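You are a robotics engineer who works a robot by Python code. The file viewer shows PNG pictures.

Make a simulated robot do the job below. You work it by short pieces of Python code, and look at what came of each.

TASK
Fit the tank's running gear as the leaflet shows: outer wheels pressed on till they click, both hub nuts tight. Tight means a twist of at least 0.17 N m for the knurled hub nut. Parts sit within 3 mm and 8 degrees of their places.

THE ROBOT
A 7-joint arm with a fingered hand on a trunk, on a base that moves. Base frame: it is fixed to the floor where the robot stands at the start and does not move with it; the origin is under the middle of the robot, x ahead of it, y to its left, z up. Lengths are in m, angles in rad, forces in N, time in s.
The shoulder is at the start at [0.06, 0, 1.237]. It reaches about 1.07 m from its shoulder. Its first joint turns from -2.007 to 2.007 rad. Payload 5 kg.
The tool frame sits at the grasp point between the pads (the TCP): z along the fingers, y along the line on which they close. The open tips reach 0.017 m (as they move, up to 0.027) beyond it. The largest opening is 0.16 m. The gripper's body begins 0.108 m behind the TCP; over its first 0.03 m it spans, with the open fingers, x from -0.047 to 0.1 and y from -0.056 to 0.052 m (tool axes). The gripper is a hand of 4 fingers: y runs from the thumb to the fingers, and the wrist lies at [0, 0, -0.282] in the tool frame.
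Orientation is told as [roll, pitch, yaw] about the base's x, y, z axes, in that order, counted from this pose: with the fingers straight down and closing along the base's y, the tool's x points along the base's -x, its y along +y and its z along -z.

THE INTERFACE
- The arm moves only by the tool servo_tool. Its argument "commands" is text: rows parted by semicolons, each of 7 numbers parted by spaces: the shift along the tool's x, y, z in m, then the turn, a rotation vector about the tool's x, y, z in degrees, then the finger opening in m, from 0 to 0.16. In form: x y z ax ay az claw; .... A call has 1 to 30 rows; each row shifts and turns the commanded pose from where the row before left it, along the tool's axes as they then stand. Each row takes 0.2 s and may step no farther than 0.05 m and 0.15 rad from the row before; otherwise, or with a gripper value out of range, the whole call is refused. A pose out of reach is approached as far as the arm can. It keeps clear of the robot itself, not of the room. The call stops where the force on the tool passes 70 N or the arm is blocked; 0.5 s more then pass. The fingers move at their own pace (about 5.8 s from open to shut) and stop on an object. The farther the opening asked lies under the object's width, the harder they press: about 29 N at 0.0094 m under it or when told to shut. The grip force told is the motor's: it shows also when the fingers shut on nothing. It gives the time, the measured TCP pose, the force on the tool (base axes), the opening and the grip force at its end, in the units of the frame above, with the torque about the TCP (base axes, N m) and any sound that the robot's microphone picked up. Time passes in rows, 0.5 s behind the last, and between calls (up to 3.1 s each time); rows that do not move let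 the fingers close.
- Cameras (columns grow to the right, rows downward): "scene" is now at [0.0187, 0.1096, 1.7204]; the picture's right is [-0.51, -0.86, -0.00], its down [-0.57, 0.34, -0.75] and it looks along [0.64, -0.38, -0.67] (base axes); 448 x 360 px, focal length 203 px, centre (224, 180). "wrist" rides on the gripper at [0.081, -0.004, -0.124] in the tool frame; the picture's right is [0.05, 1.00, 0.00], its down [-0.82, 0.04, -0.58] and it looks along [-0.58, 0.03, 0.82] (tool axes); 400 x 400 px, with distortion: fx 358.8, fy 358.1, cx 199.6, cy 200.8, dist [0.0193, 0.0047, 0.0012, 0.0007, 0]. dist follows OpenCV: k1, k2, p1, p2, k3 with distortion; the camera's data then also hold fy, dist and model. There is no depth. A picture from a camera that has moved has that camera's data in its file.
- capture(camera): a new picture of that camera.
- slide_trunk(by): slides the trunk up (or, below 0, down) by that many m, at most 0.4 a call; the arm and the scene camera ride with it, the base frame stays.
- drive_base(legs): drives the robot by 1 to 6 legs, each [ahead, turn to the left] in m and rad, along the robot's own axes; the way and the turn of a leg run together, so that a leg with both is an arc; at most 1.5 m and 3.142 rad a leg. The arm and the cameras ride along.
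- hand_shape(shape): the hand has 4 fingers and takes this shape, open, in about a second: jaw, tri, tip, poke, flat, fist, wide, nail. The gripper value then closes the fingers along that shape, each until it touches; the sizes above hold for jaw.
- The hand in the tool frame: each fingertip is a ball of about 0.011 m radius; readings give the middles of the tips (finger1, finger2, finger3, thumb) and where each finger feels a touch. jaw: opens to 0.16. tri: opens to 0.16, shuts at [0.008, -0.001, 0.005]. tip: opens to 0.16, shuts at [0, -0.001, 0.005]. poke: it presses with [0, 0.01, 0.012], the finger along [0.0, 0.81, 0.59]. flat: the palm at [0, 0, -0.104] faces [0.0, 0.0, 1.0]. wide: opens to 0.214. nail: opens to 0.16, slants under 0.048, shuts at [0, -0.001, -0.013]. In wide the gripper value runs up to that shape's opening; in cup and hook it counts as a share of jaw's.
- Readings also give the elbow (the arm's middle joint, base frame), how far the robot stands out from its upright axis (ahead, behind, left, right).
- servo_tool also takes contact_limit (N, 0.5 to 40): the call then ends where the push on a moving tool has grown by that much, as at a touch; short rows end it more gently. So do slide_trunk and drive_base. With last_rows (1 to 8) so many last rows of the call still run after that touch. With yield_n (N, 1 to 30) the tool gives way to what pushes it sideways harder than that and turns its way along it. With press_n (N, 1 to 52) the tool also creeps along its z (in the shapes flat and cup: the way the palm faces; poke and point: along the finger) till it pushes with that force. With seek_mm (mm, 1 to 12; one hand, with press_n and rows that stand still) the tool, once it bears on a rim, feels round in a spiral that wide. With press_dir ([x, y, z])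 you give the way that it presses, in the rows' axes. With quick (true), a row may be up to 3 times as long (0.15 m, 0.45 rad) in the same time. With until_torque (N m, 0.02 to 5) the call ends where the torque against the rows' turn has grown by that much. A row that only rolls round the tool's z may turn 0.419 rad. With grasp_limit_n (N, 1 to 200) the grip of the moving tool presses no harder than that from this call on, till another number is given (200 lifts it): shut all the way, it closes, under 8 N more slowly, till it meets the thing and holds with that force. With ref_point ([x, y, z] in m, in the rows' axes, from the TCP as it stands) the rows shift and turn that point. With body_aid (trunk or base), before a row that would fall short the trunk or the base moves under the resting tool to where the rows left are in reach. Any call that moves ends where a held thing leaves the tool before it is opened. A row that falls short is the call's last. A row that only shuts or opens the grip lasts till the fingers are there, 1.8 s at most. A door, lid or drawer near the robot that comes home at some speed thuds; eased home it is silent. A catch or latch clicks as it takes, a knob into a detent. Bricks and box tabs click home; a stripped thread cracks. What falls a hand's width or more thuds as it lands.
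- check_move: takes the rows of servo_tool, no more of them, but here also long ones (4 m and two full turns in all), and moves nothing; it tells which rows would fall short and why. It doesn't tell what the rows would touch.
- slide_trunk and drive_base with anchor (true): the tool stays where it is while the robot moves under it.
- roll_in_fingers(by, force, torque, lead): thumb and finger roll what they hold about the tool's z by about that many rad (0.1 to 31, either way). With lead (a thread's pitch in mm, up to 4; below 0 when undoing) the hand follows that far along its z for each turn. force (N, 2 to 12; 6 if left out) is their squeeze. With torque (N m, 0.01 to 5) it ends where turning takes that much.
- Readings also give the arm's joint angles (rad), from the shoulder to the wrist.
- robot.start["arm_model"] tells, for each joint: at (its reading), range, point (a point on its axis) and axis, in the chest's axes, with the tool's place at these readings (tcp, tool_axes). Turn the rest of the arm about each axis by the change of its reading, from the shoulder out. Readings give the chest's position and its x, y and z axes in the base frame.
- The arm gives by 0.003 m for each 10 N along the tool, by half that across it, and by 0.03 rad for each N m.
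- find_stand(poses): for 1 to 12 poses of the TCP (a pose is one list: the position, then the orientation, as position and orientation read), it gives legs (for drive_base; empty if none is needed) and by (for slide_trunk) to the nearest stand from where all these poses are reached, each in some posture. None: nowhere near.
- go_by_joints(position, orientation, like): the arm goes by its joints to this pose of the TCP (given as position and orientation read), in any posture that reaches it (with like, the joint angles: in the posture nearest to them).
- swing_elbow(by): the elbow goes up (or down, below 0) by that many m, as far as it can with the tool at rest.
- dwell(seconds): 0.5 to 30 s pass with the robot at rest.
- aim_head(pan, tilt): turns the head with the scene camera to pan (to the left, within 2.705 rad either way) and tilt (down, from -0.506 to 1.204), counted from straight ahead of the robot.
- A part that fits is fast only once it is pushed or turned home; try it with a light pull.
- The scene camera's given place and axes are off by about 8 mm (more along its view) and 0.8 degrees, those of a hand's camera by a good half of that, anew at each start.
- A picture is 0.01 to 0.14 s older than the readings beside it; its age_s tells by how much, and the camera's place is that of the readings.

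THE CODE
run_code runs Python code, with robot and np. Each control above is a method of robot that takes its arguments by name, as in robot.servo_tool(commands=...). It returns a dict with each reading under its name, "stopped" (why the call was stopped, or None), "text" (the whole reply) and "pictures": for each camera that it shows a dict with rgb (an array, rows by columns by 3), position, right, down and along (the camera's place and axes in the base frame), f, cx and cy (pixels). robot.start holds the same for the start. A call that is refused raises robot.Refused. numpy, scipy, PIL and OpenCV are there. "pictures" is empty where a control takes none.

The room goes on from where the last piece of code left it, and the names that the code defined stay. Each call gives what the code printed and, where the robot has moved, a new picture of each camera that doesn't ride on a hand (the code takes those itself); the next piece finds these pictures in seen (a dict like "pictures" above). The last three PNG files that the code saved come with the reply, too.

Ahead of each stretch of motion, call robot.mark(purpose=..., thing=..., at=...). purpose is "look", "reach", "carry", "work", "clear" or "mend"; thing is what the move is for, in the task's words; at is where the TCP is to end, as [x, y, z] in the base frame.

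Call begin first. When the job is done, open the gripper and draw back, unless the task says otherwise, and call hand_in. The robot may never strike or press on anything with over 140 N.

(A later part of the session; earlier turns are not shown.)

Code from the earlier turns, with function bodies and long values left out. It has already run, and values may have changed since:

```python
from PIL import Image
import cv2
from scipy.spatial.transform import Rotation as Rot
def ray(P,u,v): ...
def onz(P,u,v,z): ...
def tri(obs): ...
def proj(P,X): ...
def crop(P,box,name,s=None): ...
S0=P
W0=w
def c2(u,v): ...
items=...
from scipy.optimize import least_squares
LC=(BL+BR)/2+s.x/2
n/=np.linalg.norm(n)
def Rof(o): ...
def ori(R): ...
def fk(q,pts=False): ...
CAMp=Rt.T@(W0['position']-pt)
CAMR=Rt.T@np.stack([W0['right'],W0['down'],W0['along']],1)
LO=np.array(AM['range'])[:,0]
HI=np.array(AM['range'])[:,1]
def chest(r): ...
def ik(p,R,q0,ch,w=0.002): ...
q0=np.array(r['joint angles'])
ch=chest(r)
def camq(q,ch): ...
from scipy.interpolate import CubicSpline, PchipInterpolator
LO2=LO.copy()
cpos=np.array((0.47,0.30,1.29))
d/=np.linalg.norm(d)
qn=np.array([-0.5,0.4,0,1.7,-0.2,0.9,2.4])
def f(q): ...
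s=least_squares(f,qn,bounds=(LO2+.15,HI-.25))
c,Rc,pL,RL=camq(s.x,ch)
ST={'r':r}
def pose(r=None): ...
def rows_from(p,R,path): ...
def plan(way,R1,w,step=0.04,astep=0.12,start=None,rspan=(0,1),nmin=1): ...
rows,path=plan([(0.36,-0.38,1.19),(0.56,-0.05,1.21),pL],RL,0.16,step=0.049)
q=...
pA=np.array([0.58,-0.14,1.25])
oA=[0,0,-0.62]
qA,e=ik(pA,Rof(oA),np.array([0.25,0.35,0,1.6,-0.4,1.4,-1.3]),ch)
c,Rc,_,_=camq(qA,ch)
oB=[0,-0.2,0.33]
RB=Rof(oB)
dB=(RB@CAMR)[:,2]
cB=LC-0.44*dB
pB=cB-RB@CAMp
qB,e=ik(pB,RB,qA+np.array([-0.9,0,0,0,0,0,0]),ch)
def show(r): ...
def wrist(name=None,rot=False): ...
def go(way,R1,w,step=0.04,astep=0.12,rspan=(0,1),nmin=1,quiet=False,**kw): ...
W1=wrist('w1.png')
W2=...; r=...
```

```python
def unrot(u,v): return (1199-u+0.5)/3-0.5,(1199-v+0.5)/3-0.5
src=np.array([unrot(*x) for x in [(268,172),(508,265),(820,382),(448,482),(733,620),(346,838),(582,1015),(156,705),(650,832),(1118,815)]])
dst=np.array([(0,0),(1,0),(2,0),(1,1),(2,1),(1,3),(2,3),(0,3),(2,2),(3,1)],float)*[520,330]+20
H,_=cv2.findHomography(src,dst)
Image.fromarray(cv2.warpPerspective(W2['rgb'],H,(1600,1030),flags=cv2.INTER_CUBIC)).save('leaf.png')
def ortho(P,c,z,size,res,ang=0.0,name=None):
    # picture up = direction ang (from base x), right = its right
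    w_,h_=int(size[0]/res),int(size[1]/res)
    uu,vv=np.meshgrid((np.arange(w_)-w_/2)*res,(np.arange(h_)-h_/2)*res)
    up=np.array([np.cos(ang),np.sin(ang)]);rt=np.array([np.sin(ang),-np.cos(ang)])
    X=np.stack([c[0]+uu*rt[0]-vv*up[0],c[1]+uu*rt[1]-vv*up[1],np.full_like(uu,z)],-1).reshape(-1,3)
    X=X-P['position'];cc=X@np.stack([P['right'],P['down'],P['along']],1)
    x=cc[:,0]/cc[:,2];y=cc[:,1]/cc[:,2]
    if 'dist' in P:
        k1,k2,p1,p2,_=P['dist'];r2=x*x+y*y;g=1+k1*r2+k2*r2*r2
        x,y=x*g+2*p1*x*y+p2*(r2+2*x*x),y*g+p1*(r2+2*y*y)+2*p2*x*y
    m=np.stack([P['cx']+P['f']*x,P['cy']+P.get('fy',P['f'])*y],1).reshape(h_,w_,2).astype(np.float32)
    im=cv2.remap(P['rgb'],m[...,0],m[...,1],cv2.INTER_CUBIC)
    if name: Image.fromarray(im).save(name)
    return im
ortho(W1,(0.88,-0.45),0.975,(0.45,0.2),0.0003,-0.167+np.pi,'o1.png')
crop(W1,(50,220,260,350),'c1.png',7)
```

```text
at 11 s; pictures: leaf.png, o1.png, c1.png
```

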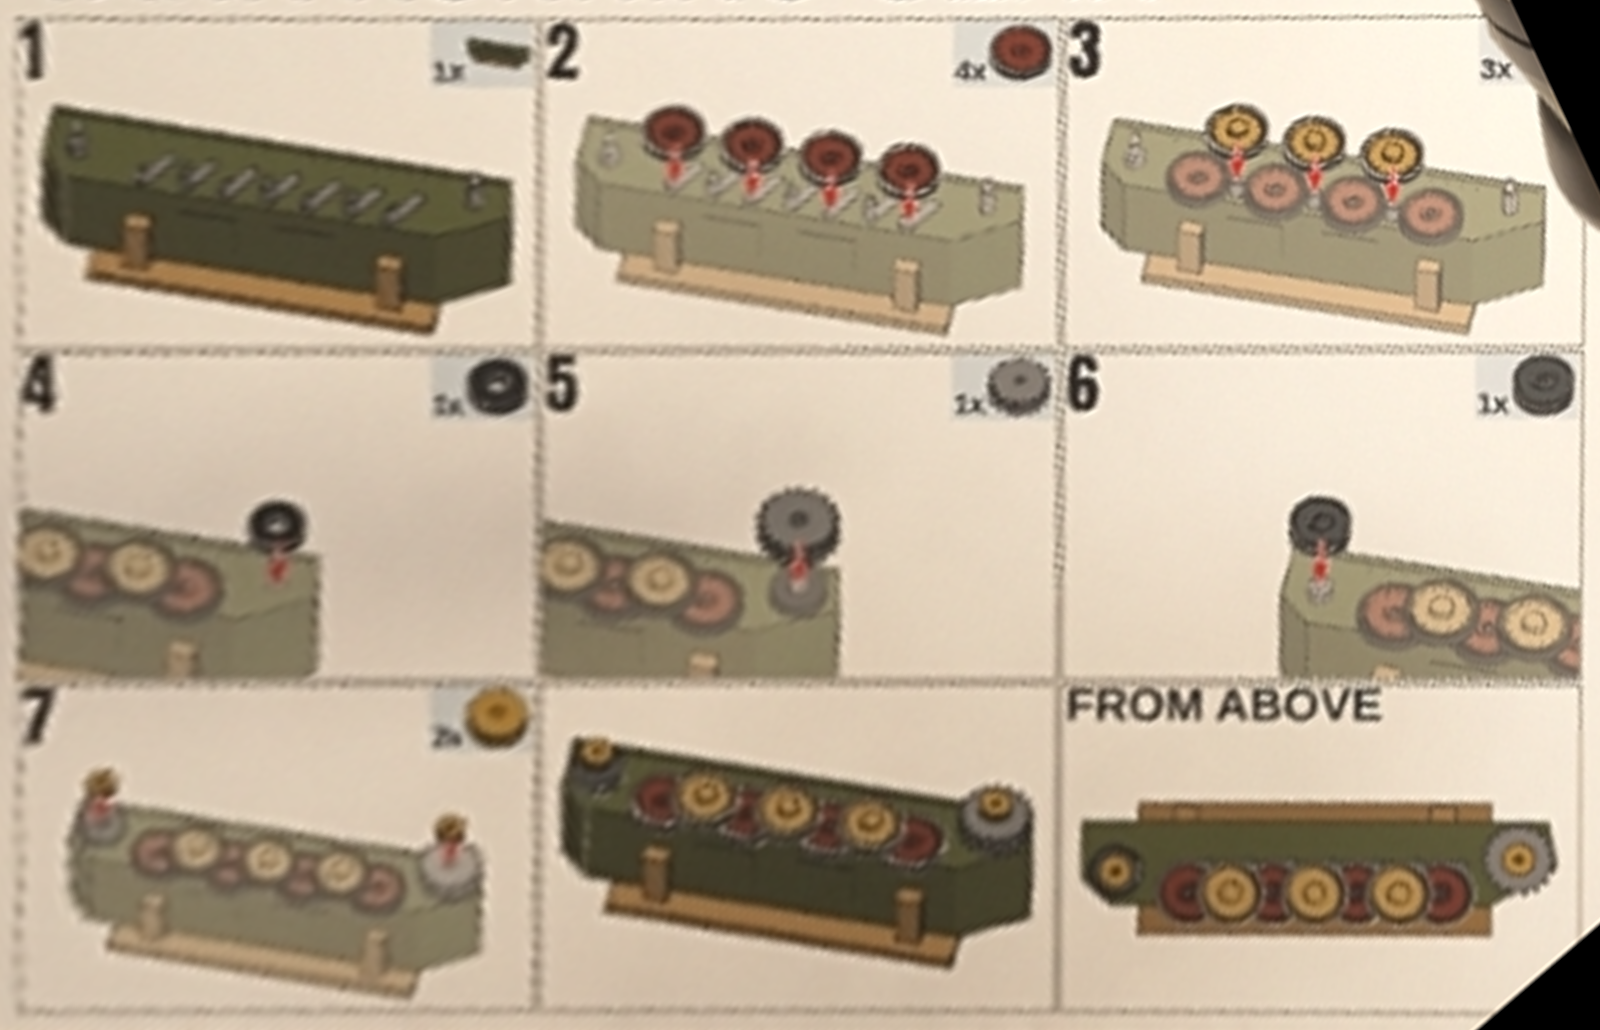

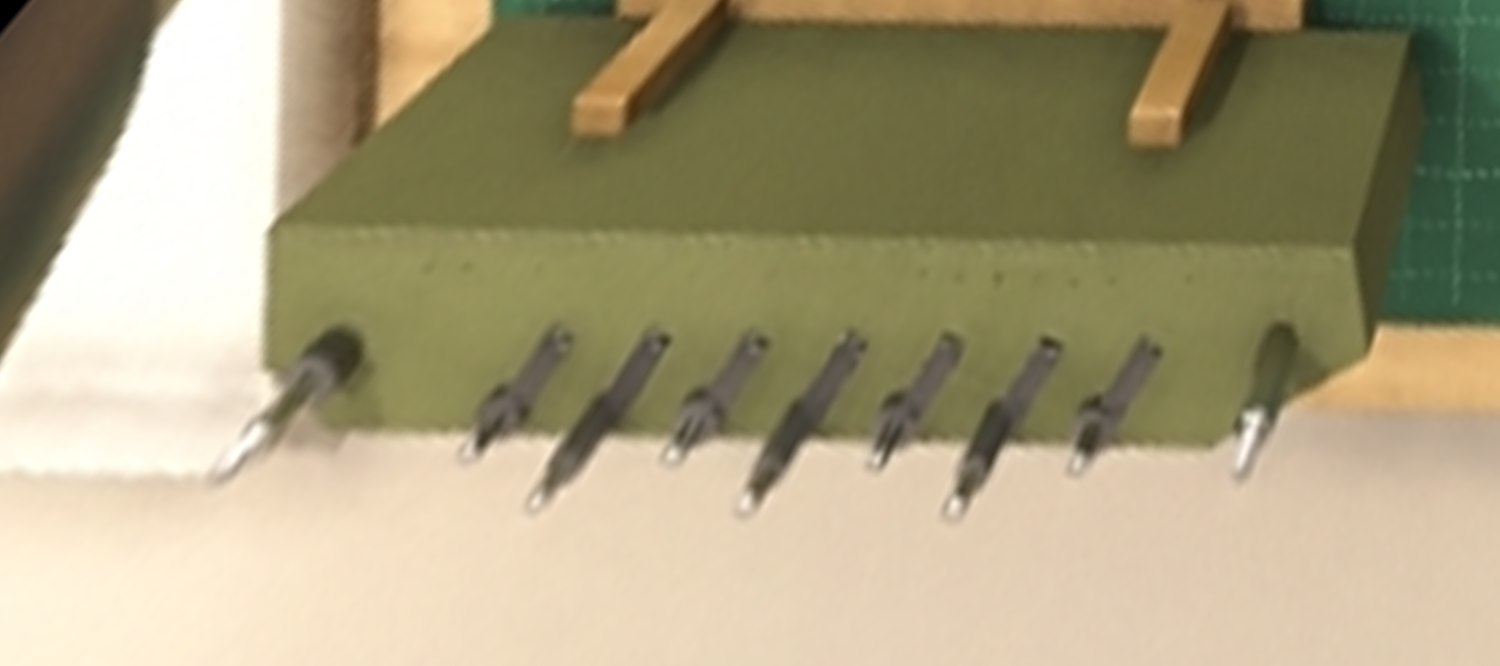

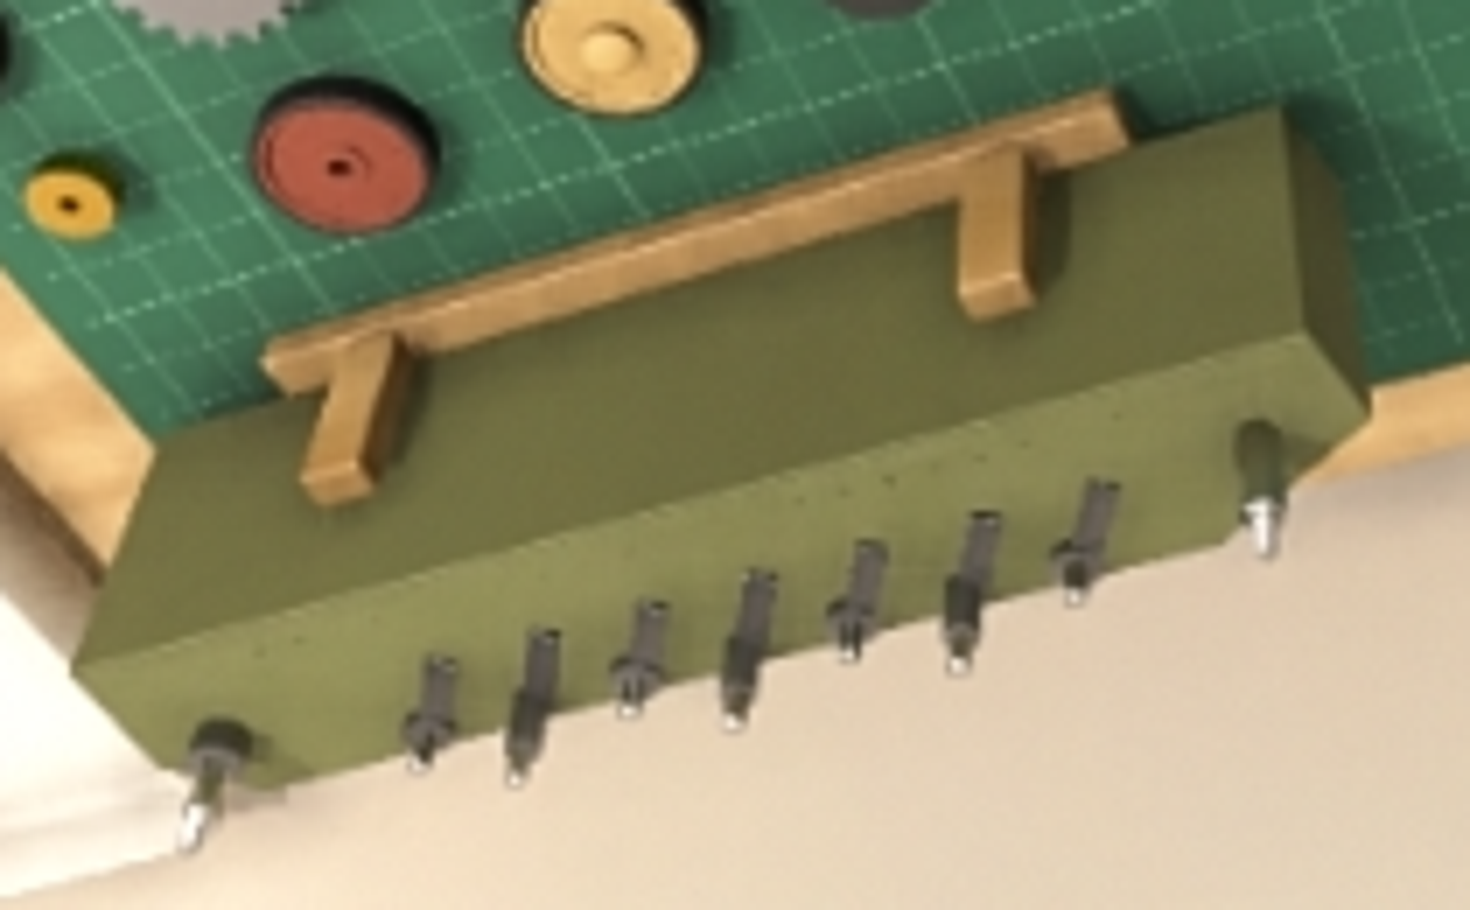

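```python
def t3(u,v): return (u+.5)/3-.5,(v+.5)/3-.5
def t2(u,v): return (u+.5)/2-.5,(v+.5)/2-.5
for a,b in [((106,684),(271,767)),((233,641),(353,780)),((388,562),(449,786))]:
    print(tri([(W1,*t3(*a)),(W0,*t2(*b))]))
pix1={'red4':(106,684),'sprk':(233,641),'idler':(388,562),'nutR':(179,747),'red3':(295,731),'tan3':(411,678),'black':(525,641),'tan2':(694,586),'red2':(843,434),'red1':(902,526),'tan1':(924,628),'nutL':(910,751)}
for k,a in pix1.items(): print(k,onz(W1,*t3(*a),0.885),tri([(W1,*t3(*a)),(S0,*c2(*items[k]))]))
for k,a in {'edge1':(0,260),'edge2':(570,0),'matFL':(959,295),'matFR':(24,625),'matBL':(1048,745),'wall1':(1060,780),'wall2':(725,865)}.items(): print(k,onz(W1,*t3(*a),0.87))
crop(W0,(100,280,280,400),'c1.png',7)
```

```text
(array([ 0.7015, -0.5714,  0.8689]), [np.float64(0.0010433111447748793), np.float64(0.0010433111447750026)])
(array([ 0.7158, -0.4796,  0.8739]), [np.float64(0.001572130125948729), np.float64(0.0015721301259487871)])
(array([ 0.7214, -0.3698,  0.8738]), [np.float64(0.0007607954848166133), np.float64(0.0007607954848164597)])
red4 [ 0.6959 -0.5576  0.885 ] (array([ 0.6997, -0.5695,  0.8874]), [np.float64(0.010474555788534724), np.float64(0.010474555788534764)])
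sprk [ 0.7121 -0.4728  0.885 ] (array([ 0.7078, -0.4708,  0.9037]), [np.float64(0.009888756945944923), np.float64(0.009888756945944694)])
idler [ 0.7171 -0.3644  0.885 ] (array([ 0.7084, -0.361 ,  0.9077]), [np.float64(0.007955642545573693), np.float64(0.007955642545573542)])
nutR [ 0.7549 -0.5579  0.885 ] (array([ 0.7578, -0.5665,  0.8906]), [np.float64(0.01026602431927506), np.float64(0.010266024319274957)])
red3 [ 0.783  -0.4893  0.885 ] (array([ 0.7808, -0.4923,  0.8981]), [np.float64(0.010666050915234605), np.float64(0.010666050915234697)])
tan3 [ 0.7878 -0.4042  0.885 ] (array([ 0.777 , -0.4005,  0.9086]), [np.float64(0.009504920022827058), np.float64(0.009504920022827214)])
black [ 0.801  -0.3324  0.885 ] (array([ 0.7819, -0.325 ,  0.9174]), [np.float64(0.007628298325781567), np.float64(0.0076282983257815835)])
tan2 [ 0.8192 -0.2323  0.885 ] (array([ 0.7824, -0.2209,  0.9404]), [np.float64(0.004477875428596485), np.float64(0.004477875428596536)])
red2 [ 0.7786 -0.1242  0.885 ] (array([ 0.756 , -0.1237,  0.9237]), [np.float64(0.0020728335148972547), np.float64(0.002072833514897425)])
red1 [ 0.8442 -0.1208  0.885 ] (array([ 0.8116, -0.1192,  0.9315]), [np.float64(0.0009918708748745475), np.float64(0.0009918708748746076)])
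tan1 [ 0.9131 -0.1372  0.885 ] (array([ 0.8586, -0.1309,  0.9521]), [np.float64(0.0008885111579177854), np.float64(0.0008885111579179783)])
nutL [ 0.9966 -0.1811  0.885 ] (array([ 0.9184, -0.1666,  0.9647]), [np.float64(0.0011084994683309868), np.float64(0.0011084994683310965)])
edge1 [ 0.4958 -0.4187  0.87  ]
edge2 [ 0.5485 -0.1363  0.87  ]
matFL [ 0.7497 -0.048   0.87  ]
matFR [ 0.6452 -0.578   0.87  ]
matBL [ 1.0523 -0.1088  0.87  ]
wall1 [ 1.0858 -0.1126  0.87  ]
wall2 [ 1.0434 -0.3336  0.87  ]
at 11 s; pictures: c1.png
```

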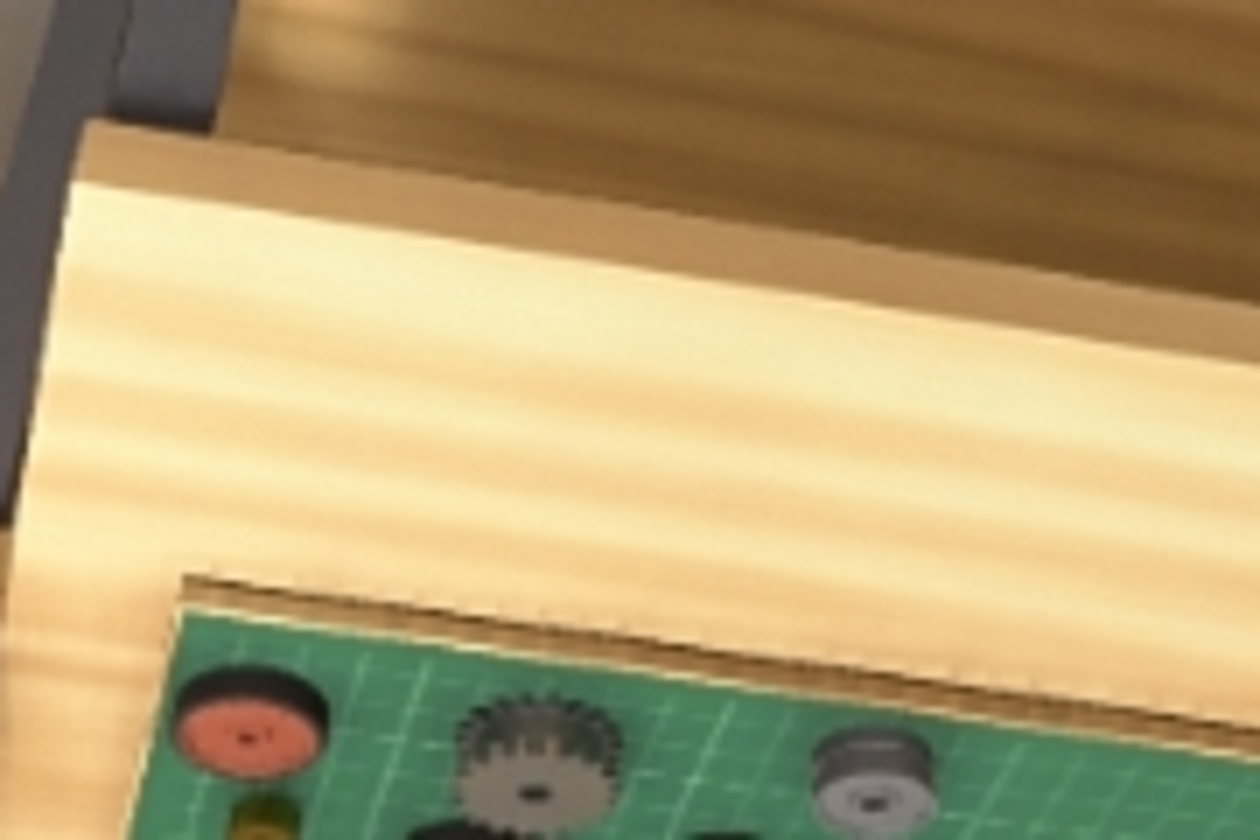

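```python
E=[onz(W1,*t3(0,260),0.848),onz(W1,*t3(570,0),0.848),onz(W0,110,305.6,0.848),onz(W0,279.6,331.7,0.848)];print(E)
TH=-0.19;eU=np.array([np.cos(TH),np.sin(TH),0]);eV=np.array([-np.sin(TH),np.cos(TH),0])
print([(e@eU,e@eV) for e in E])
PART={k:onz(W1,*t3(*a),0.875 if k in('sprk','idler') else 0.869) for k,a in pix1.items()}
for k,p in PART.items(): print(k,p,round(p@eU,3),round(p@eV,3))
hb=onz(W1,*t3(699,706),0.866);print(hb)
o,d=ray(W1,*t3(709,803));t=((hb-o)[:2]@d[:2])/(d[:2]@d[:2]);ht=o+t*d;print(ht)
for k,a in {'sp':(690,850),'r1':(612,897),'r7':(335,973),'id':(245,978)}.items():
    p=onz(W1,*t3(*a),ht[2]);print(k,p,round(p@eU,3),round(p@eV,3))
for a in [(325,289),(745,383),(320,262)]:
    for z in (0,0.12,0.18): p=onz(W0,*t2(*a),z);print(a,z,round(p@eU,3))
for d_ in (0.70,0.74,0.76,0.77,0.78):
    print(d_,ik([0.06+d_,0,1.237-0.282],Rof([0,0,-1.57]),np.array([0,1.2,0,0.6,-0.6,1.7,-0.5]),chest(r)))
```

```text
[array([ 0.4952, -0.4328,  0.848 ]), array([ 0.5502, -0.1381,  0.848 ]), array([ 0.4609, -0.6099,  0.848 ]), array([ 0.524, -0.273,  0.848])]
[(np.float64(0.5680155949725237), np.float64(-0.3315278607951876)), (np.float64(0.5663612394842175), np.float64(-0.03171716013392623)), (np.float64(0.5677731058025507), np.float64(-0.5119057573868319)), (np.float64(0.5661391605362802), np.float64(-0.16908014462376017))]
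red4 [ 0.702  -0.5727  0.869 ] 0.798 -0.43
sprk [ 0.7163 -0.4806  0.875 ] 0.794 -0.337
idler [ 0.7214 -0.3699  0.875 ] 0.778 -0.227
nutR [ 0.7629 -0.573   0.869 ] 0.857 -0.419
red3 [ 0.7919 -0.5022  0.869 ] 0.872 -0.344
tan3 [ 0.7969 -0.4143  0.869 ] 0.861 -0.256
black [ 0.8105 -0.3401  0.869 ] 0.86 -0.181
tan2 [ 0.8293 -0.2368  0.869 ] 0.859 -0.076
red2 [ 0.7874 -0.1252  0.869 ] 0.797 0.026
red1 [ 0.8551 -0.1216  0.869 ] 0.863 0.042
tan1 [ 0.9263 -0.1385  0.869 ] 0.936 0.039
nutL [ 1.0125 -0.1839  0.869 ] 1.029 0.011
[ 0.9113 -0.2794  0.866 ]
[ 0.9111 -0.2798  0.9482]
sp [ 0.9387 -0.3076  0.9482] 0.98 -0.125
r1 [ 0.9496 -0.3674  0.9482] 1.002 -0.181
r7 [ 0.9175 -0.5553  0.9482] 1.006 -0.372
id [ 0.8906 -0.607   0.9482] 0.989 -0.428
(325, 289) 0 0.64
(325, 289) 0.12 0.579
(325, 289) 0.18 0.548
(745, 383) 0 0.643
(745, 383) 0.12 0.582
(745, 383) 0.18 0.551
(320, 262) 0 0.585
(320, 262) 0.12 0.529
(320, 262) 0.18 0.501
0.7 (array([ 0.046 ,  0.9984,  0.0857,  1.1389, -0.409 ,  1.1826, -0.2788]), np.float64(4.0541831922730266e-05))
0.74 (array([ 0.0343,  1.1293,  0.0811,  0.8788, -0.4581,  1.3406, -0.3438]), np.float64(3.1527599268455976e-05))
0.76 (array([ 0.0251,  1.2176,  0.0736,  0.7029, -0.4901,  1.4493, -0.3921]), np.float64(2.1673775604413608e-05))
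0.77 (array([ 0.019 ,  1.2759,  0.0665,  0.5868, -0.5108,  1.5221, -0.4259]), np.float64(1.1124310775862547e-05))
0.78 (array([ 0.0106,  1.3614,  0.0525,  0.4164, -0.5405,  1.6308, -0.4778]), np.float64(2.4709768296097e-05))
at 11 s; pictures: none, as the robot has not moved
```

```python
for a in [(30,424),(100,437),(238,462)]:
    p=onz(W0,*t2(*a),0);print('floor line',p,round(p@eU,3))
for a in [(1060,780),(725,865)]:
    p=onz(W1,*t3(*a),0.848);print('table back',p,round(p@eU,3))
crop(W0,(0,190,140,290),'c1.png',8)
B=0.24*eU-0.16*eV;chB=(B+[0,0,1.237],Rot.from_euler('z',TH).as_matrix());print(B)
def branch(p,yaw,sgn,chB):
    best=None
    for q7 in (-2.5,0,2.5):
        qs=np.array([0,1.0,0,1.1,-0.4,1.2,q7]) if sgn>0 else np.array([0,1.0,0,1.1,-2.7,-1.2,q7])
        q,e=ik(p,Rof([0,0,yaw]),qs,chB)
        c=abs(q[2])+100*e
        if best is None or c<best[0]:best=(c,q,e)
    return best[1:]
for yaw in (0.6,0.9,1.2,1.57,1.9,2.2,2.5):
    for v in (-0.18,-0.37):
        print(yaw,v,*branch(1.004*eU+v*eV+[0,0,0.97],yaw+TH,1,chB),*branch(1.004*eU+v*eV+[0,0,0.97],yaw+TH,-1,chB))
```

```text
floor line [ 0.9103 -1.2485  0.    ] 1.13
floor line [ 0.9398 -1.0994  0.    ] 1.131
floor line [ 0.9984 -0.7916  0.    ] 1.13
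table back [ 1.1109 -0.1133  0.848 ] 1.112
table back [ 1.0667 -0.344   0.848 ] 1.112
[ 0.2055 -0.2024  0.    ]
0.6 -0.18 [ 0.0423  0.9901  0.0259  1.1106 -0.3624  1.2238 -2.5238] 1.260248522647169e-06 [ 0.0608  0.9908  0.0606  1.1106 -2.8623 -1.2244  1.3107] 2.6203973648271992e-05
0.6 -0.37 [ 0.2968  1.0901  0.0151  0.914  -0.3928  1.3426 -2.8326] 2.0398891092582274e-05 [ 0.3355  1.0921  0.1023  0.914  -2.8623 -1.3449  1.1035] 2.5825861878249513e-05
0.9 -0.18 [ 0.0737  0.9915  0.085   1.1108 -0.4202  1.2253 -2.7944] 7.227961823896787e-06 [ 0.0608  0.9907  0.0606  1.1107 -2.8623 -1.2244  1.0107] 3.29161772224061e-05
0.9 -0.37 [ 0.1514  1.1098 -0.3162  0.914  -0.0772  1.3663  3.002 ] 2.1169503683709585e-05 [ 0.3355  1.0921  0.1023  0.9141 -2.8623 -1.3449  0.8035] 3.196148047095559e-05
1.2 -0.18 [-0.1154  1.0066 -0.2736  1.1107 -0.0785  1.2431  3.002 ] 2.3822319723828403e-05 [ 0.0608  0.9906  0.0606  1.1108 -2.8623 -1.2243  0.7106] 3.9631112385757446e-05
1.2 -0.37 [ 0.2425  1.0922 -0.1073  0.9143 -0.2741  1.3451  2.7973] 1.097302876396959e-05 [ 0.3355  1.092   0.1023  0.9142 -2.8623 -1.3448  0.5034] 3.843701745315031e-05
1.57 -0.18 [ 0.0079  0.9901 -0.039   1.111  -0.2996  1.2238  2.7564] 5.3939913552165825e-06 [ 0.0608  0.9906  0.0606  1.1109 -2.8623 -1.2243  0.3406] 4.792651830532592e-05
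1.57 -0.37 [ 0.2725  1.0902 -0.0396  0.9144 -0.3394  1.3427  2.4571] 1.4825498475176939e-05 [ 0.2488  1.0914 -0.093   0.9146 -2.6718 -1.344   0.0495] 1.619193851503197e-05
1.9 -0.18 [ 0.0442  0.9899  0.0293  1.1111 -0.3656  1.2235  2.4611] 1.5237865261309659e-06 [ 0.006   0.99   -0.0427  1.1112 -2.7625 -1.2235 -0.0422] 1.1470005714807685e-06
1.9 -0.37 [ 0.2982  1.0899  0.018   0.9146 -0.3955  1.3423  2.1519] 2.0683898475660203e-05 [ 0.2739  1.09   -0.0366  0.9146 -2.7275 -1.3423 -0.257 ] 1.2332505906881652e-05
2.2 -0.18 [ 0.0755  0.9914  0.0882  1.1112 -0.4233  1.2252  2.1904] 7.573496578923319e-06 [ 0.039   0.9897  0.0193  1.1112 -2.8227 -1.2231 -0.3109] 6.830852541123964e-06
2.2 -0.37 [ 0.3204  1.0907  0.0678  0.9146 -0.4445  1.3432  1.8728] 2.6994443226501975e-05 [ 0.298   1.0898  0.0175  0.9146 -2.7804 -1.3421 -0.534 ] 1.2572794936728376e-05
2.5 -0.18 [ 0.105   0.9943  0.144   1.1112 -0.4785  1.2286  1.9174] 1.4106054939879908e-05 [ 0.0609  0.9904  0.0605  1.1112 -2.8623 -1.224  -0.5897] 1.2882166255017689e-05
2.5 -0.37 [ 0.3414  1.0924  0.1151  0.9146 -0.4915  1.3452  1.5923] 3.389163735633434e-05 [ 0.3232  1.0909  0.0741  0.9145 -2.8353 -1.3434 -0.8093] 1.5839867765379954e-05
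at 11 s; pictures: c1.png
```

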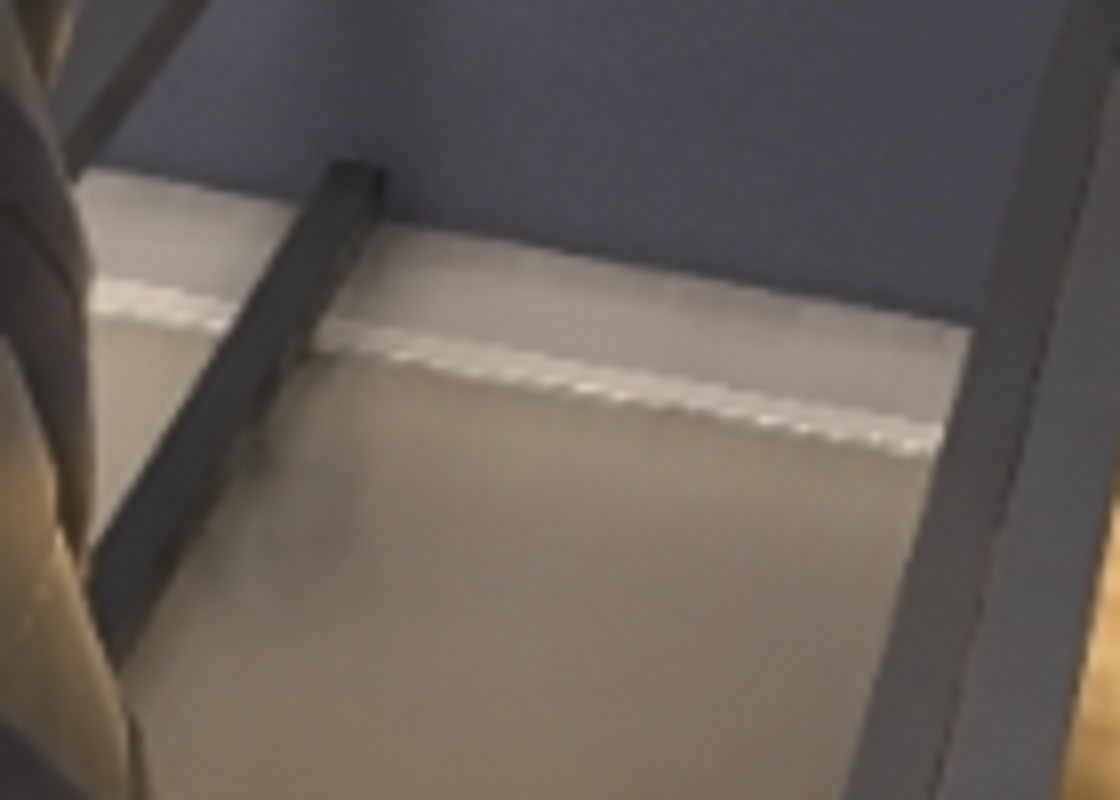

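```python
robot.mark(purpose='look',thing='cabinet beside the base',at=ST['r']['position'])
r=robot.aim_head(pan=0.45,tilt=1.2);show(r);print(r['stands out'])
S2=robot.capture(camera='scene')['pictures']['scene'];crop(S2,(0,0,448,360),'s2.png',3)
```

```text
clock: 12.6 | position: [0.5873, 0.3553, 1.2402] | orientation: [0.0, -0.202, 0.322] | force: [-0.3, -0.7, 0.3] | ft_torque: [0.06, 0.0, -0.04] | width: 0.1601 | grip_force: 0.0 | fingertips: [[0.0301, 0.0903, 0.0067], [0.0, 0.0905, 0.0063], [-0.0304, 0.0896, 0.0063], [0.0001, -0.0915, 0.0033]] | joint angles: [-0.311, 0.438, 0.428, 1.41, -0.656, 1.356, -1.501]
[0.637, 0.302, 0.465, 0.345]
at 13 s; pictures: scene, s2.png
```

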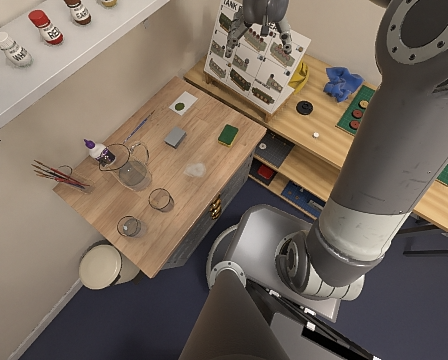

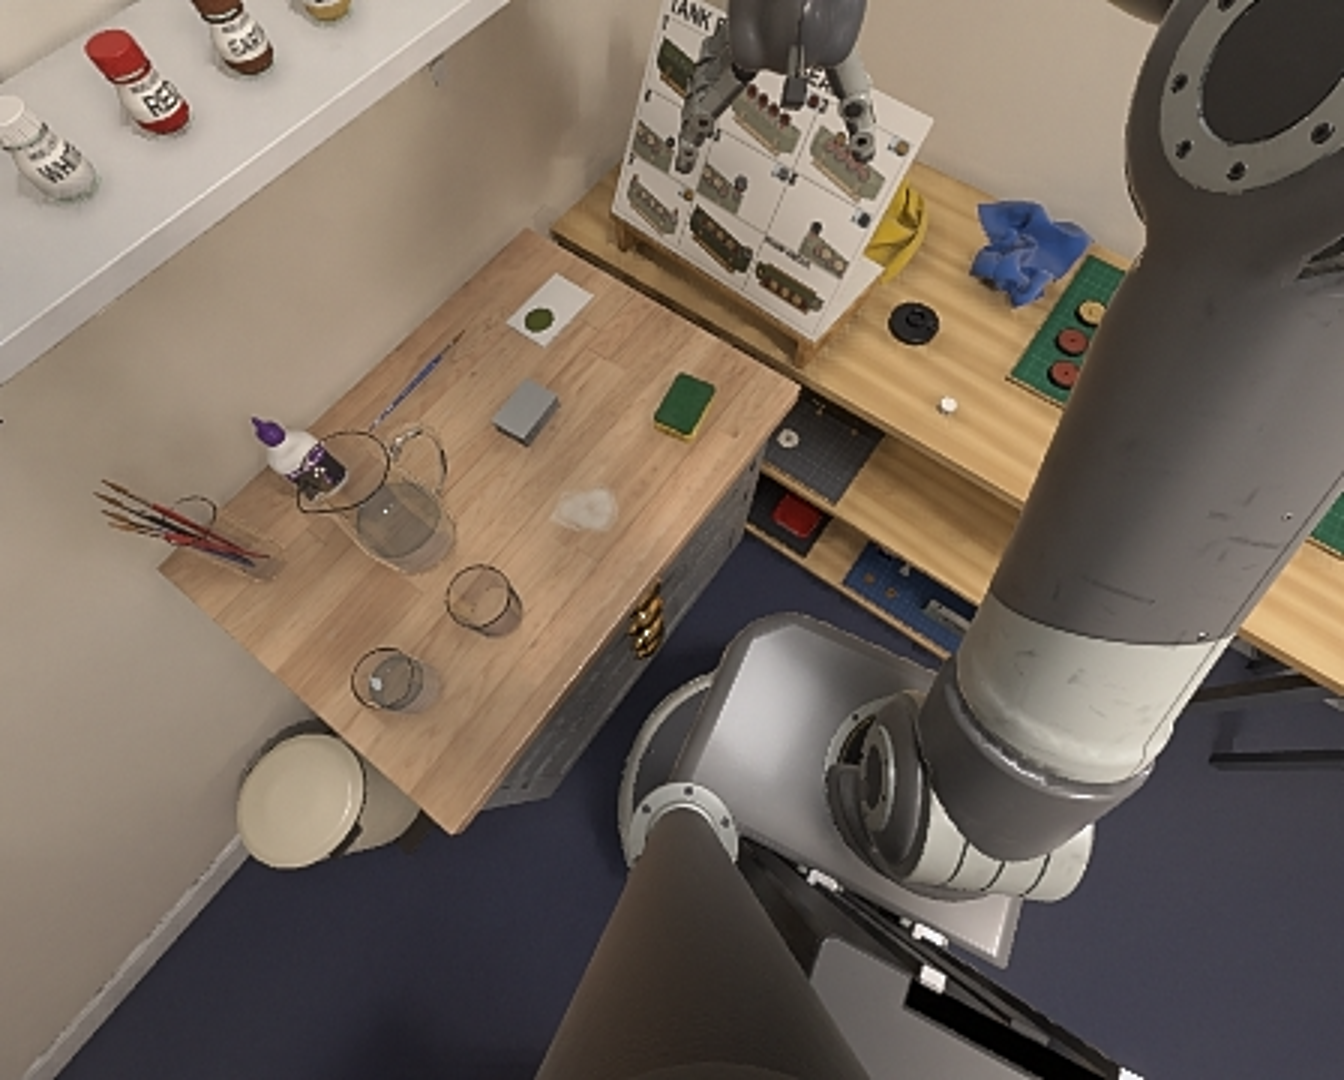

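```python
for k,a,z in [('floor1',(551,797),0),('floor2',(745,535),0),('floor3',(660,650),0),('top1',(452,832),.9),('top2',(799,385),.9),('top1',(452,832),.85),('top2',(799,385),.85),('top1',(452,832),.8),('top2',(799,385),.8),('knob',(662,620),.7),('knob',(657,650),.5),('knob',(657,650),.3),('base',(618,800),.25),('base',(635,735),.25),('base',(665,697),.25),('base',(705,675),.25),('base',(626,860),.25),('base',(618,800),.1),('base',(635,735),.1),('base',(665,697),.1),('base',(705,675),.1),('base',(626,860),.1),('shelf',(750,532),.12),('shelf',(945,660),.12)]:
    p=onz(S2,*t3(*a),z);print(k,p,round(p@eU,3),round(p@eV,3),round(np.hypot(*p[:2]),3))
for z in (0.15,0.25,0.35):
  print([ (np.round(onz(W0,*t2(*a),z)[:2],3),round(np.hypot(*onz(W0,*t2(*a),z)[:2]),3)) for a in [(515,20),(525,90),(560,170),(620,222),(700,240),(790,220)]])
```

```text
floor1 [-0.1788  0.4441  0.    ] -0.259 0.402 0.479
floor2 [0.6968 0.2845 0.    ] 0.631 0.411 0.753
floor3 [0.2789 0.3603 0.    ] 0.206 0.407 0.456
top1 [-0.1692  0.3894  0.9   ] -0.24 0.35 0.425
top2 [0.5851 0.2539 0.9   ] 0.527 0.36 0.638
top1 [-0.1796  0.4026  0.85  ] -0.252 0.361 0.441
top2 [0.6228 0.2585 0.85  ] 0.563 0.371 0.674
top1 [-0.19    0.4158  0.8   ] -0.265 0.372 0.457
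top2 [0.6604 0.263  0.8   ] 0.599 0.383 0.711
knob [0.2064 0.3056 0.7   ] 0.145 0.339 0.369
knob [0.1918 0.3129 0.5   ] 0.129 0.344 0.367
knob [0.2252 0.3349 0.3   ] 0.158 0.371 0.404
base [-0.0952  0.2718  0.25  ] -0.145 0.249 0.288
base [0.0404 0.2999 0.25  ] -0.017 0.302 0.303
base [0.1445 0.2758 0.25  ] 0.09 0.298 0.311
base [0.2298 0.214  0.25  ] 0.185 0.254 0.314
base [-0.1905  0.2029  0.25  ] -0.225 0.163 0.278
base [-0.1046  0.2811  0.1   ] -0.156 0.256 0.3
base [0.0453 0.3121 0.1   ] -0.014 0.315 0.315
base [0.1603 0.2855 0.1   ] 0.103 0.311 0.327
base [0.2545 0.2173 0.1   ] 0.209 0.261 0.335
base [-0.2098  0.205   0.1   ] -0.245 0.162 0.293
shelf [0.661  0.2683 0.12  ] 0.598 0.388 0.713
shelf [ 0.5527 -0.32    0.12  ] 0.603 -0.21 0.639
[(array([ 0.031, -0.3  ]), np.float64(0.302)), (array([ 0.122, -0.271]), np.float64(0.298)), (array([ 0.236, -0.198]), np.float64(0.308)), (array([ 0.316, -0.084]), np.float64(0.327)), (array([0.341, 0.057]), np.float64(0.345)), (array([0.299, 0.192]), np.float64(0.356))]
[(array([ 0.019, -0.315]), np.float64(0.315)), (array([ 0.102, -0.289]), np.float64(0.306)), (array([ 0.206, -0.222]), np.float64(0.303)), (array([ 0.279, -0.117]), np.float64(0.303)), (array([0.302, 0.011]), np.float64(0.302)), (array([0.264, 0.135]), np.float64(0.296))]
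[(array([ 0.007, -0.329]), np.float64(0.329)), (array([ 0.082, -0.306]), np.float64(0.317)), (array([ 0.176, -0.245]), np.float64(0.302)), (array([ 0.242, -0.151]), np.float64(0.285)), (array([ 0.262, -0.035]), np.float64(0.265)), (array([0.228, 0.077]), np.float64(0.241))]
at 13 s; pictures: none, as the robot has not moved
```

```python
robot.mark(purpose='reach',thing='running gear on the mat',at=[0.867,-0.02,1.24])
r=robot.drive_base(legs=[[0,-0.778],[0.288,0],[0,0.50]]);ST['r']=r;print(r['text'])
r=robot.aim_head(pan=-0.2,tilt=0.85);show(r)
S3=robot.capture(camera='scene')['pictures']['scene'];crop(S3,(0,0,448,360),'s2.png',3)
W3=wrist('w1.png')
```

```text
clock: 18.1
position: [0.8671, -0.0226, 1.2397]
orientation: [0.002, -0.2, 0.047]
force: [-0.3, 0.6, -0.1]
ft_torque: [0.03, 0.0, 0.02]
width: 0.1601
grip_force: 0.1
shape: jaw
fingertips: [[0.0301, 0.0903, 0.0067], [0.0, 0.0905, 0.0063], [-0.0304, 0.0896, 0.0063], [0.0001, -0.0915, 0.0033]]
joint angles: [-0.309, 0.438, 0.431, 1.41, -0.653, 1.354, -1.511]
elbow: [0.4585, -0.191, 1.5716]
trunk travel left (down, up): [-0.846, 0.144]
robot x, y, heading: [0.2052, -0.1967, -0.28]
stands out: [0.638, 0.302, 0.465, 0.345]
chest position: [0.203, -0.1979, 1.2374]
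chest axes: [[0.9598, -0.2806, -0.0002], [0.2806, 0.9598, 0.0], [0.0002, 0.0, 1.0]]
head pan, tilt: [0.45, 1.199]
clock: 19.6 | position: [0.8671, -0.0229, 1.2397] | orientation: [0.002, -0.2, 0.047] | force: [0.6, -0.5, 0.3] | ft_torque: [0.03, 0.03, 0.04] | width: 0.1601 | grip_force: 0.1 | fingertips: [[0.0301, 0.0903, 0.0067], [0.0, 0.0905, 0.0063], [-0.0304, 0.0896, 0.0063], [0.0001, -0.0915, 0.0033]] | joint angles: [-0.309, 0.438, 0.431, 1.41, -0.653, 1.354, -1.511]
at 20 s; pictures: scene, s2.png, w1.png
```

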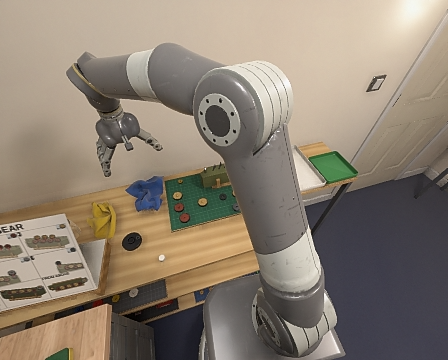

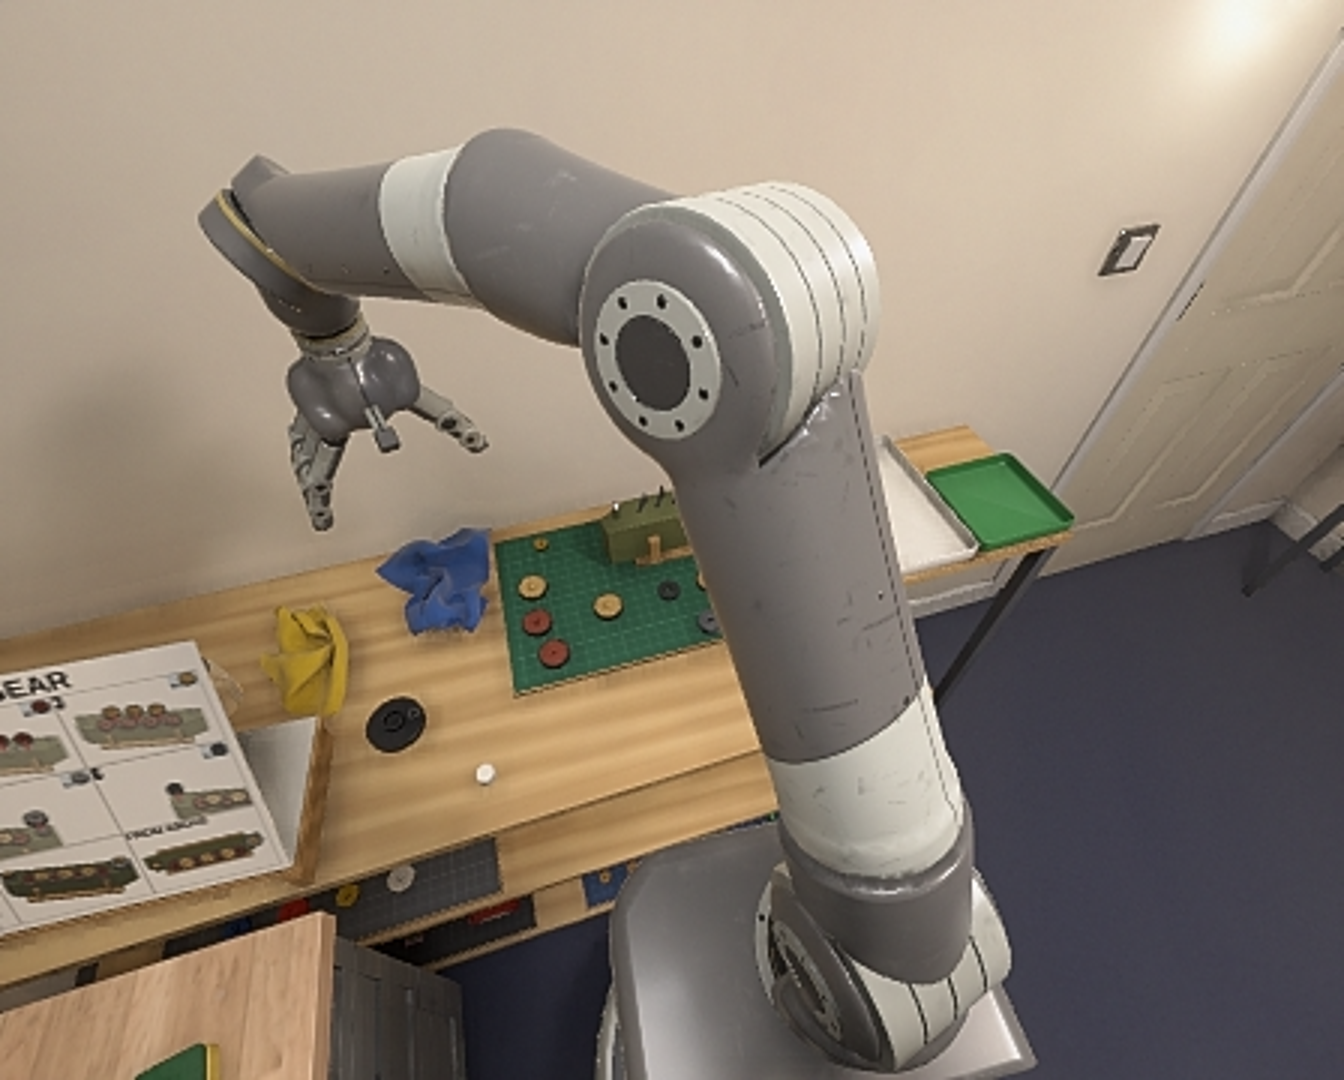

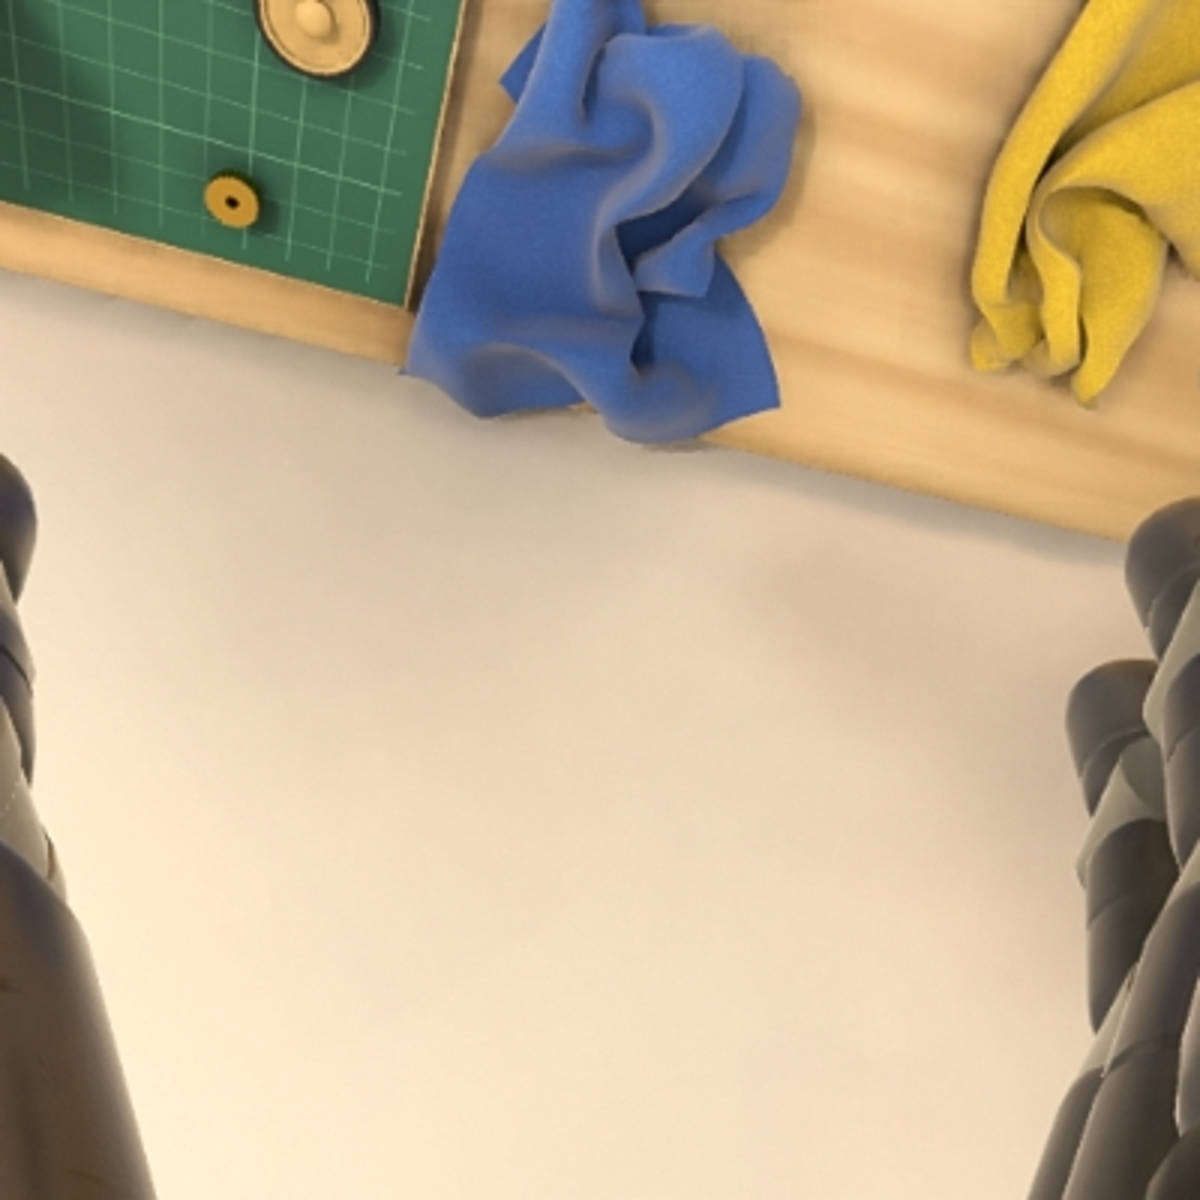

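```python
def T(u,v,z): return u*eU+v*eV+np.array([0,0,z])
def UV(p): return np.array([np.array(p)@eU,np.array(p)@eV,p[2]])
def RY(y): return Rof([0,0,y+TH])
robot.mark(purpose='reach',thing='red inner wheel',at=T(0.80,-0.43,0.875).tolist())
r=robot.hand_shape(shape='tri');show(r)
r=go([T(0.93,-0.15,1.09)],RY(-1.35),0.16,astep=0.145);W4=wrist('w1.png')
if not r['stopped']:
    r=go([T(0.92,-0.33,1.06)],RY(-3.0),0.13,astep=0.145);W5=wrist('w2.png')
if not r['stopped']:
    r=go([T(0.81,-0.44,1.0)],RY(-4.6),0.075,astep=0.145);W6=wrist('w3.png')
print(r['text'])
```

```text
clock: 20.4 | position: [0.8671, -0.0229, 1.2398] | orientation: [0.002, -0.2, 0.047] | force: [0.4, -0.7, 0.8] | ft_torque: [-0.04, 0.03, 0.02] | width: 0.1601 | grip_force: 0.0 | fingertips: [[0.0301, 0.0903, 0.0067], [0.0, 0.0905, 0.0063], [-0.0296, 0.1231, -0.0135], [0.0003, -0.093, 0.0035]] | joint angles: [-0.307, 0.438, 0.431, 1.41, -0.653, 1.354, -1.511]
clock: 23.7 | position: [0.8829, -0.3218, 1.0914] | orientation: [-0.002, 0.003, -1.541] | force: [-0.5, 0.0, 0.5] | ft_torque: [-0.01, -0.07, -0.02] | width: 0.1601 | grip_force: 0.0 | fingertips: [[0.0301, 0.0903, 0.0067], [0.0, 0.0905, 0.0063], [-0.0296, 0.1258, -0.0156], [0.0003, -0.093, 0.0035]] | joint angles: [-0.072, 0.654, 0.063, 1.398, -0.398, 1.286, -0.534] | joints allow a turn about the tool's z of: [5.061, -2.793]
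clock: 27.0 | position: [0.8431, -0.498, 1.059] | orientation: [0.005, 0.004, 3.088] | force: [1.0, -0.5, 0.4] | ft_torque: [-0.05, 0.0, 0.0] | width: 0.1288 | grip_force: 0.0 | fingertips: [[0.0297, 0.0753, 0.0061], [0.0002, 0.0753, 0.0056], [-0.0298, 0.1228, -0.012], [0.0002, -0.078, 0.0036]] | joint angles: [-0.038, 0.744, -0.325, 1.368, -0.099, 1.251, 0.665] | joints allow a turn about the tool's z of: [3.665, -4.189]
clock: 30.2 | position: [0.7112, -0.5856, 1.0022] | orientation: [0.004, -0.005, 1.499] | force: [-1.0, -0.2, 0.2] | ft_torque: [0.0, 0.03, 0.0] | width: 0.0748 | grip_force: 0.0 | fingertips: [[0.0298, 0.048, 0.0056], [-0.0006, 0.0477, 0.0061], [-0.0302, 0.124, -0.0148], [-0.0003, -0.0498, 0.0032]] | joint angles: [-0.099, 0.785, -0.709, 1.651, 0.307, 1.107, 1.794] | joints allow a turn about the tool's z of: [2.443, -5.76]
clock: 30.2
position: [0.7112, -0.5856, 1.0022]
orientation: [0.004, -0.005, 1.499]
force: [-1.0, -0.2, 0.2]
ft_torque: [0.0, 0.03, 0.0]
width: 0.0748
grip_force: 0.0
shape: tri
fingertips: [[0.0298, 0.048, 0.0056], [-0.0006, 0.0477, 0.0061], [-0.0302, 0.124, -0.0148], [-0.0003, -0.0498, 0.0032]]
joint angles: [-0.099, 0.785, -0.709, 1.651, 0.307, 1.107, 1.794]
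elbow: [0.5477, -0.2955, 1.4882]
joints allow a turn about the tool's z of: [2.443, -5.76]
trunk travel left (down, up): [-0.846, 0.144]
robot x, y, heading: [0.2052, -0.1967, -0.28]
stands out: [0.691, 0.302, 0.345, 0.345]
chest position: [0.2043, -0.1981, 1.2375]
chest axes: [[0.9596, -0.2815, -0.0002], [0.2815, 0.9596, 0.0], [0.0002, 0.0, 1.0]]
head pan, tilt: [-0.199, 0.85]
at 30 s; pictures: scene, w1.png, w2.png, w3.png
```

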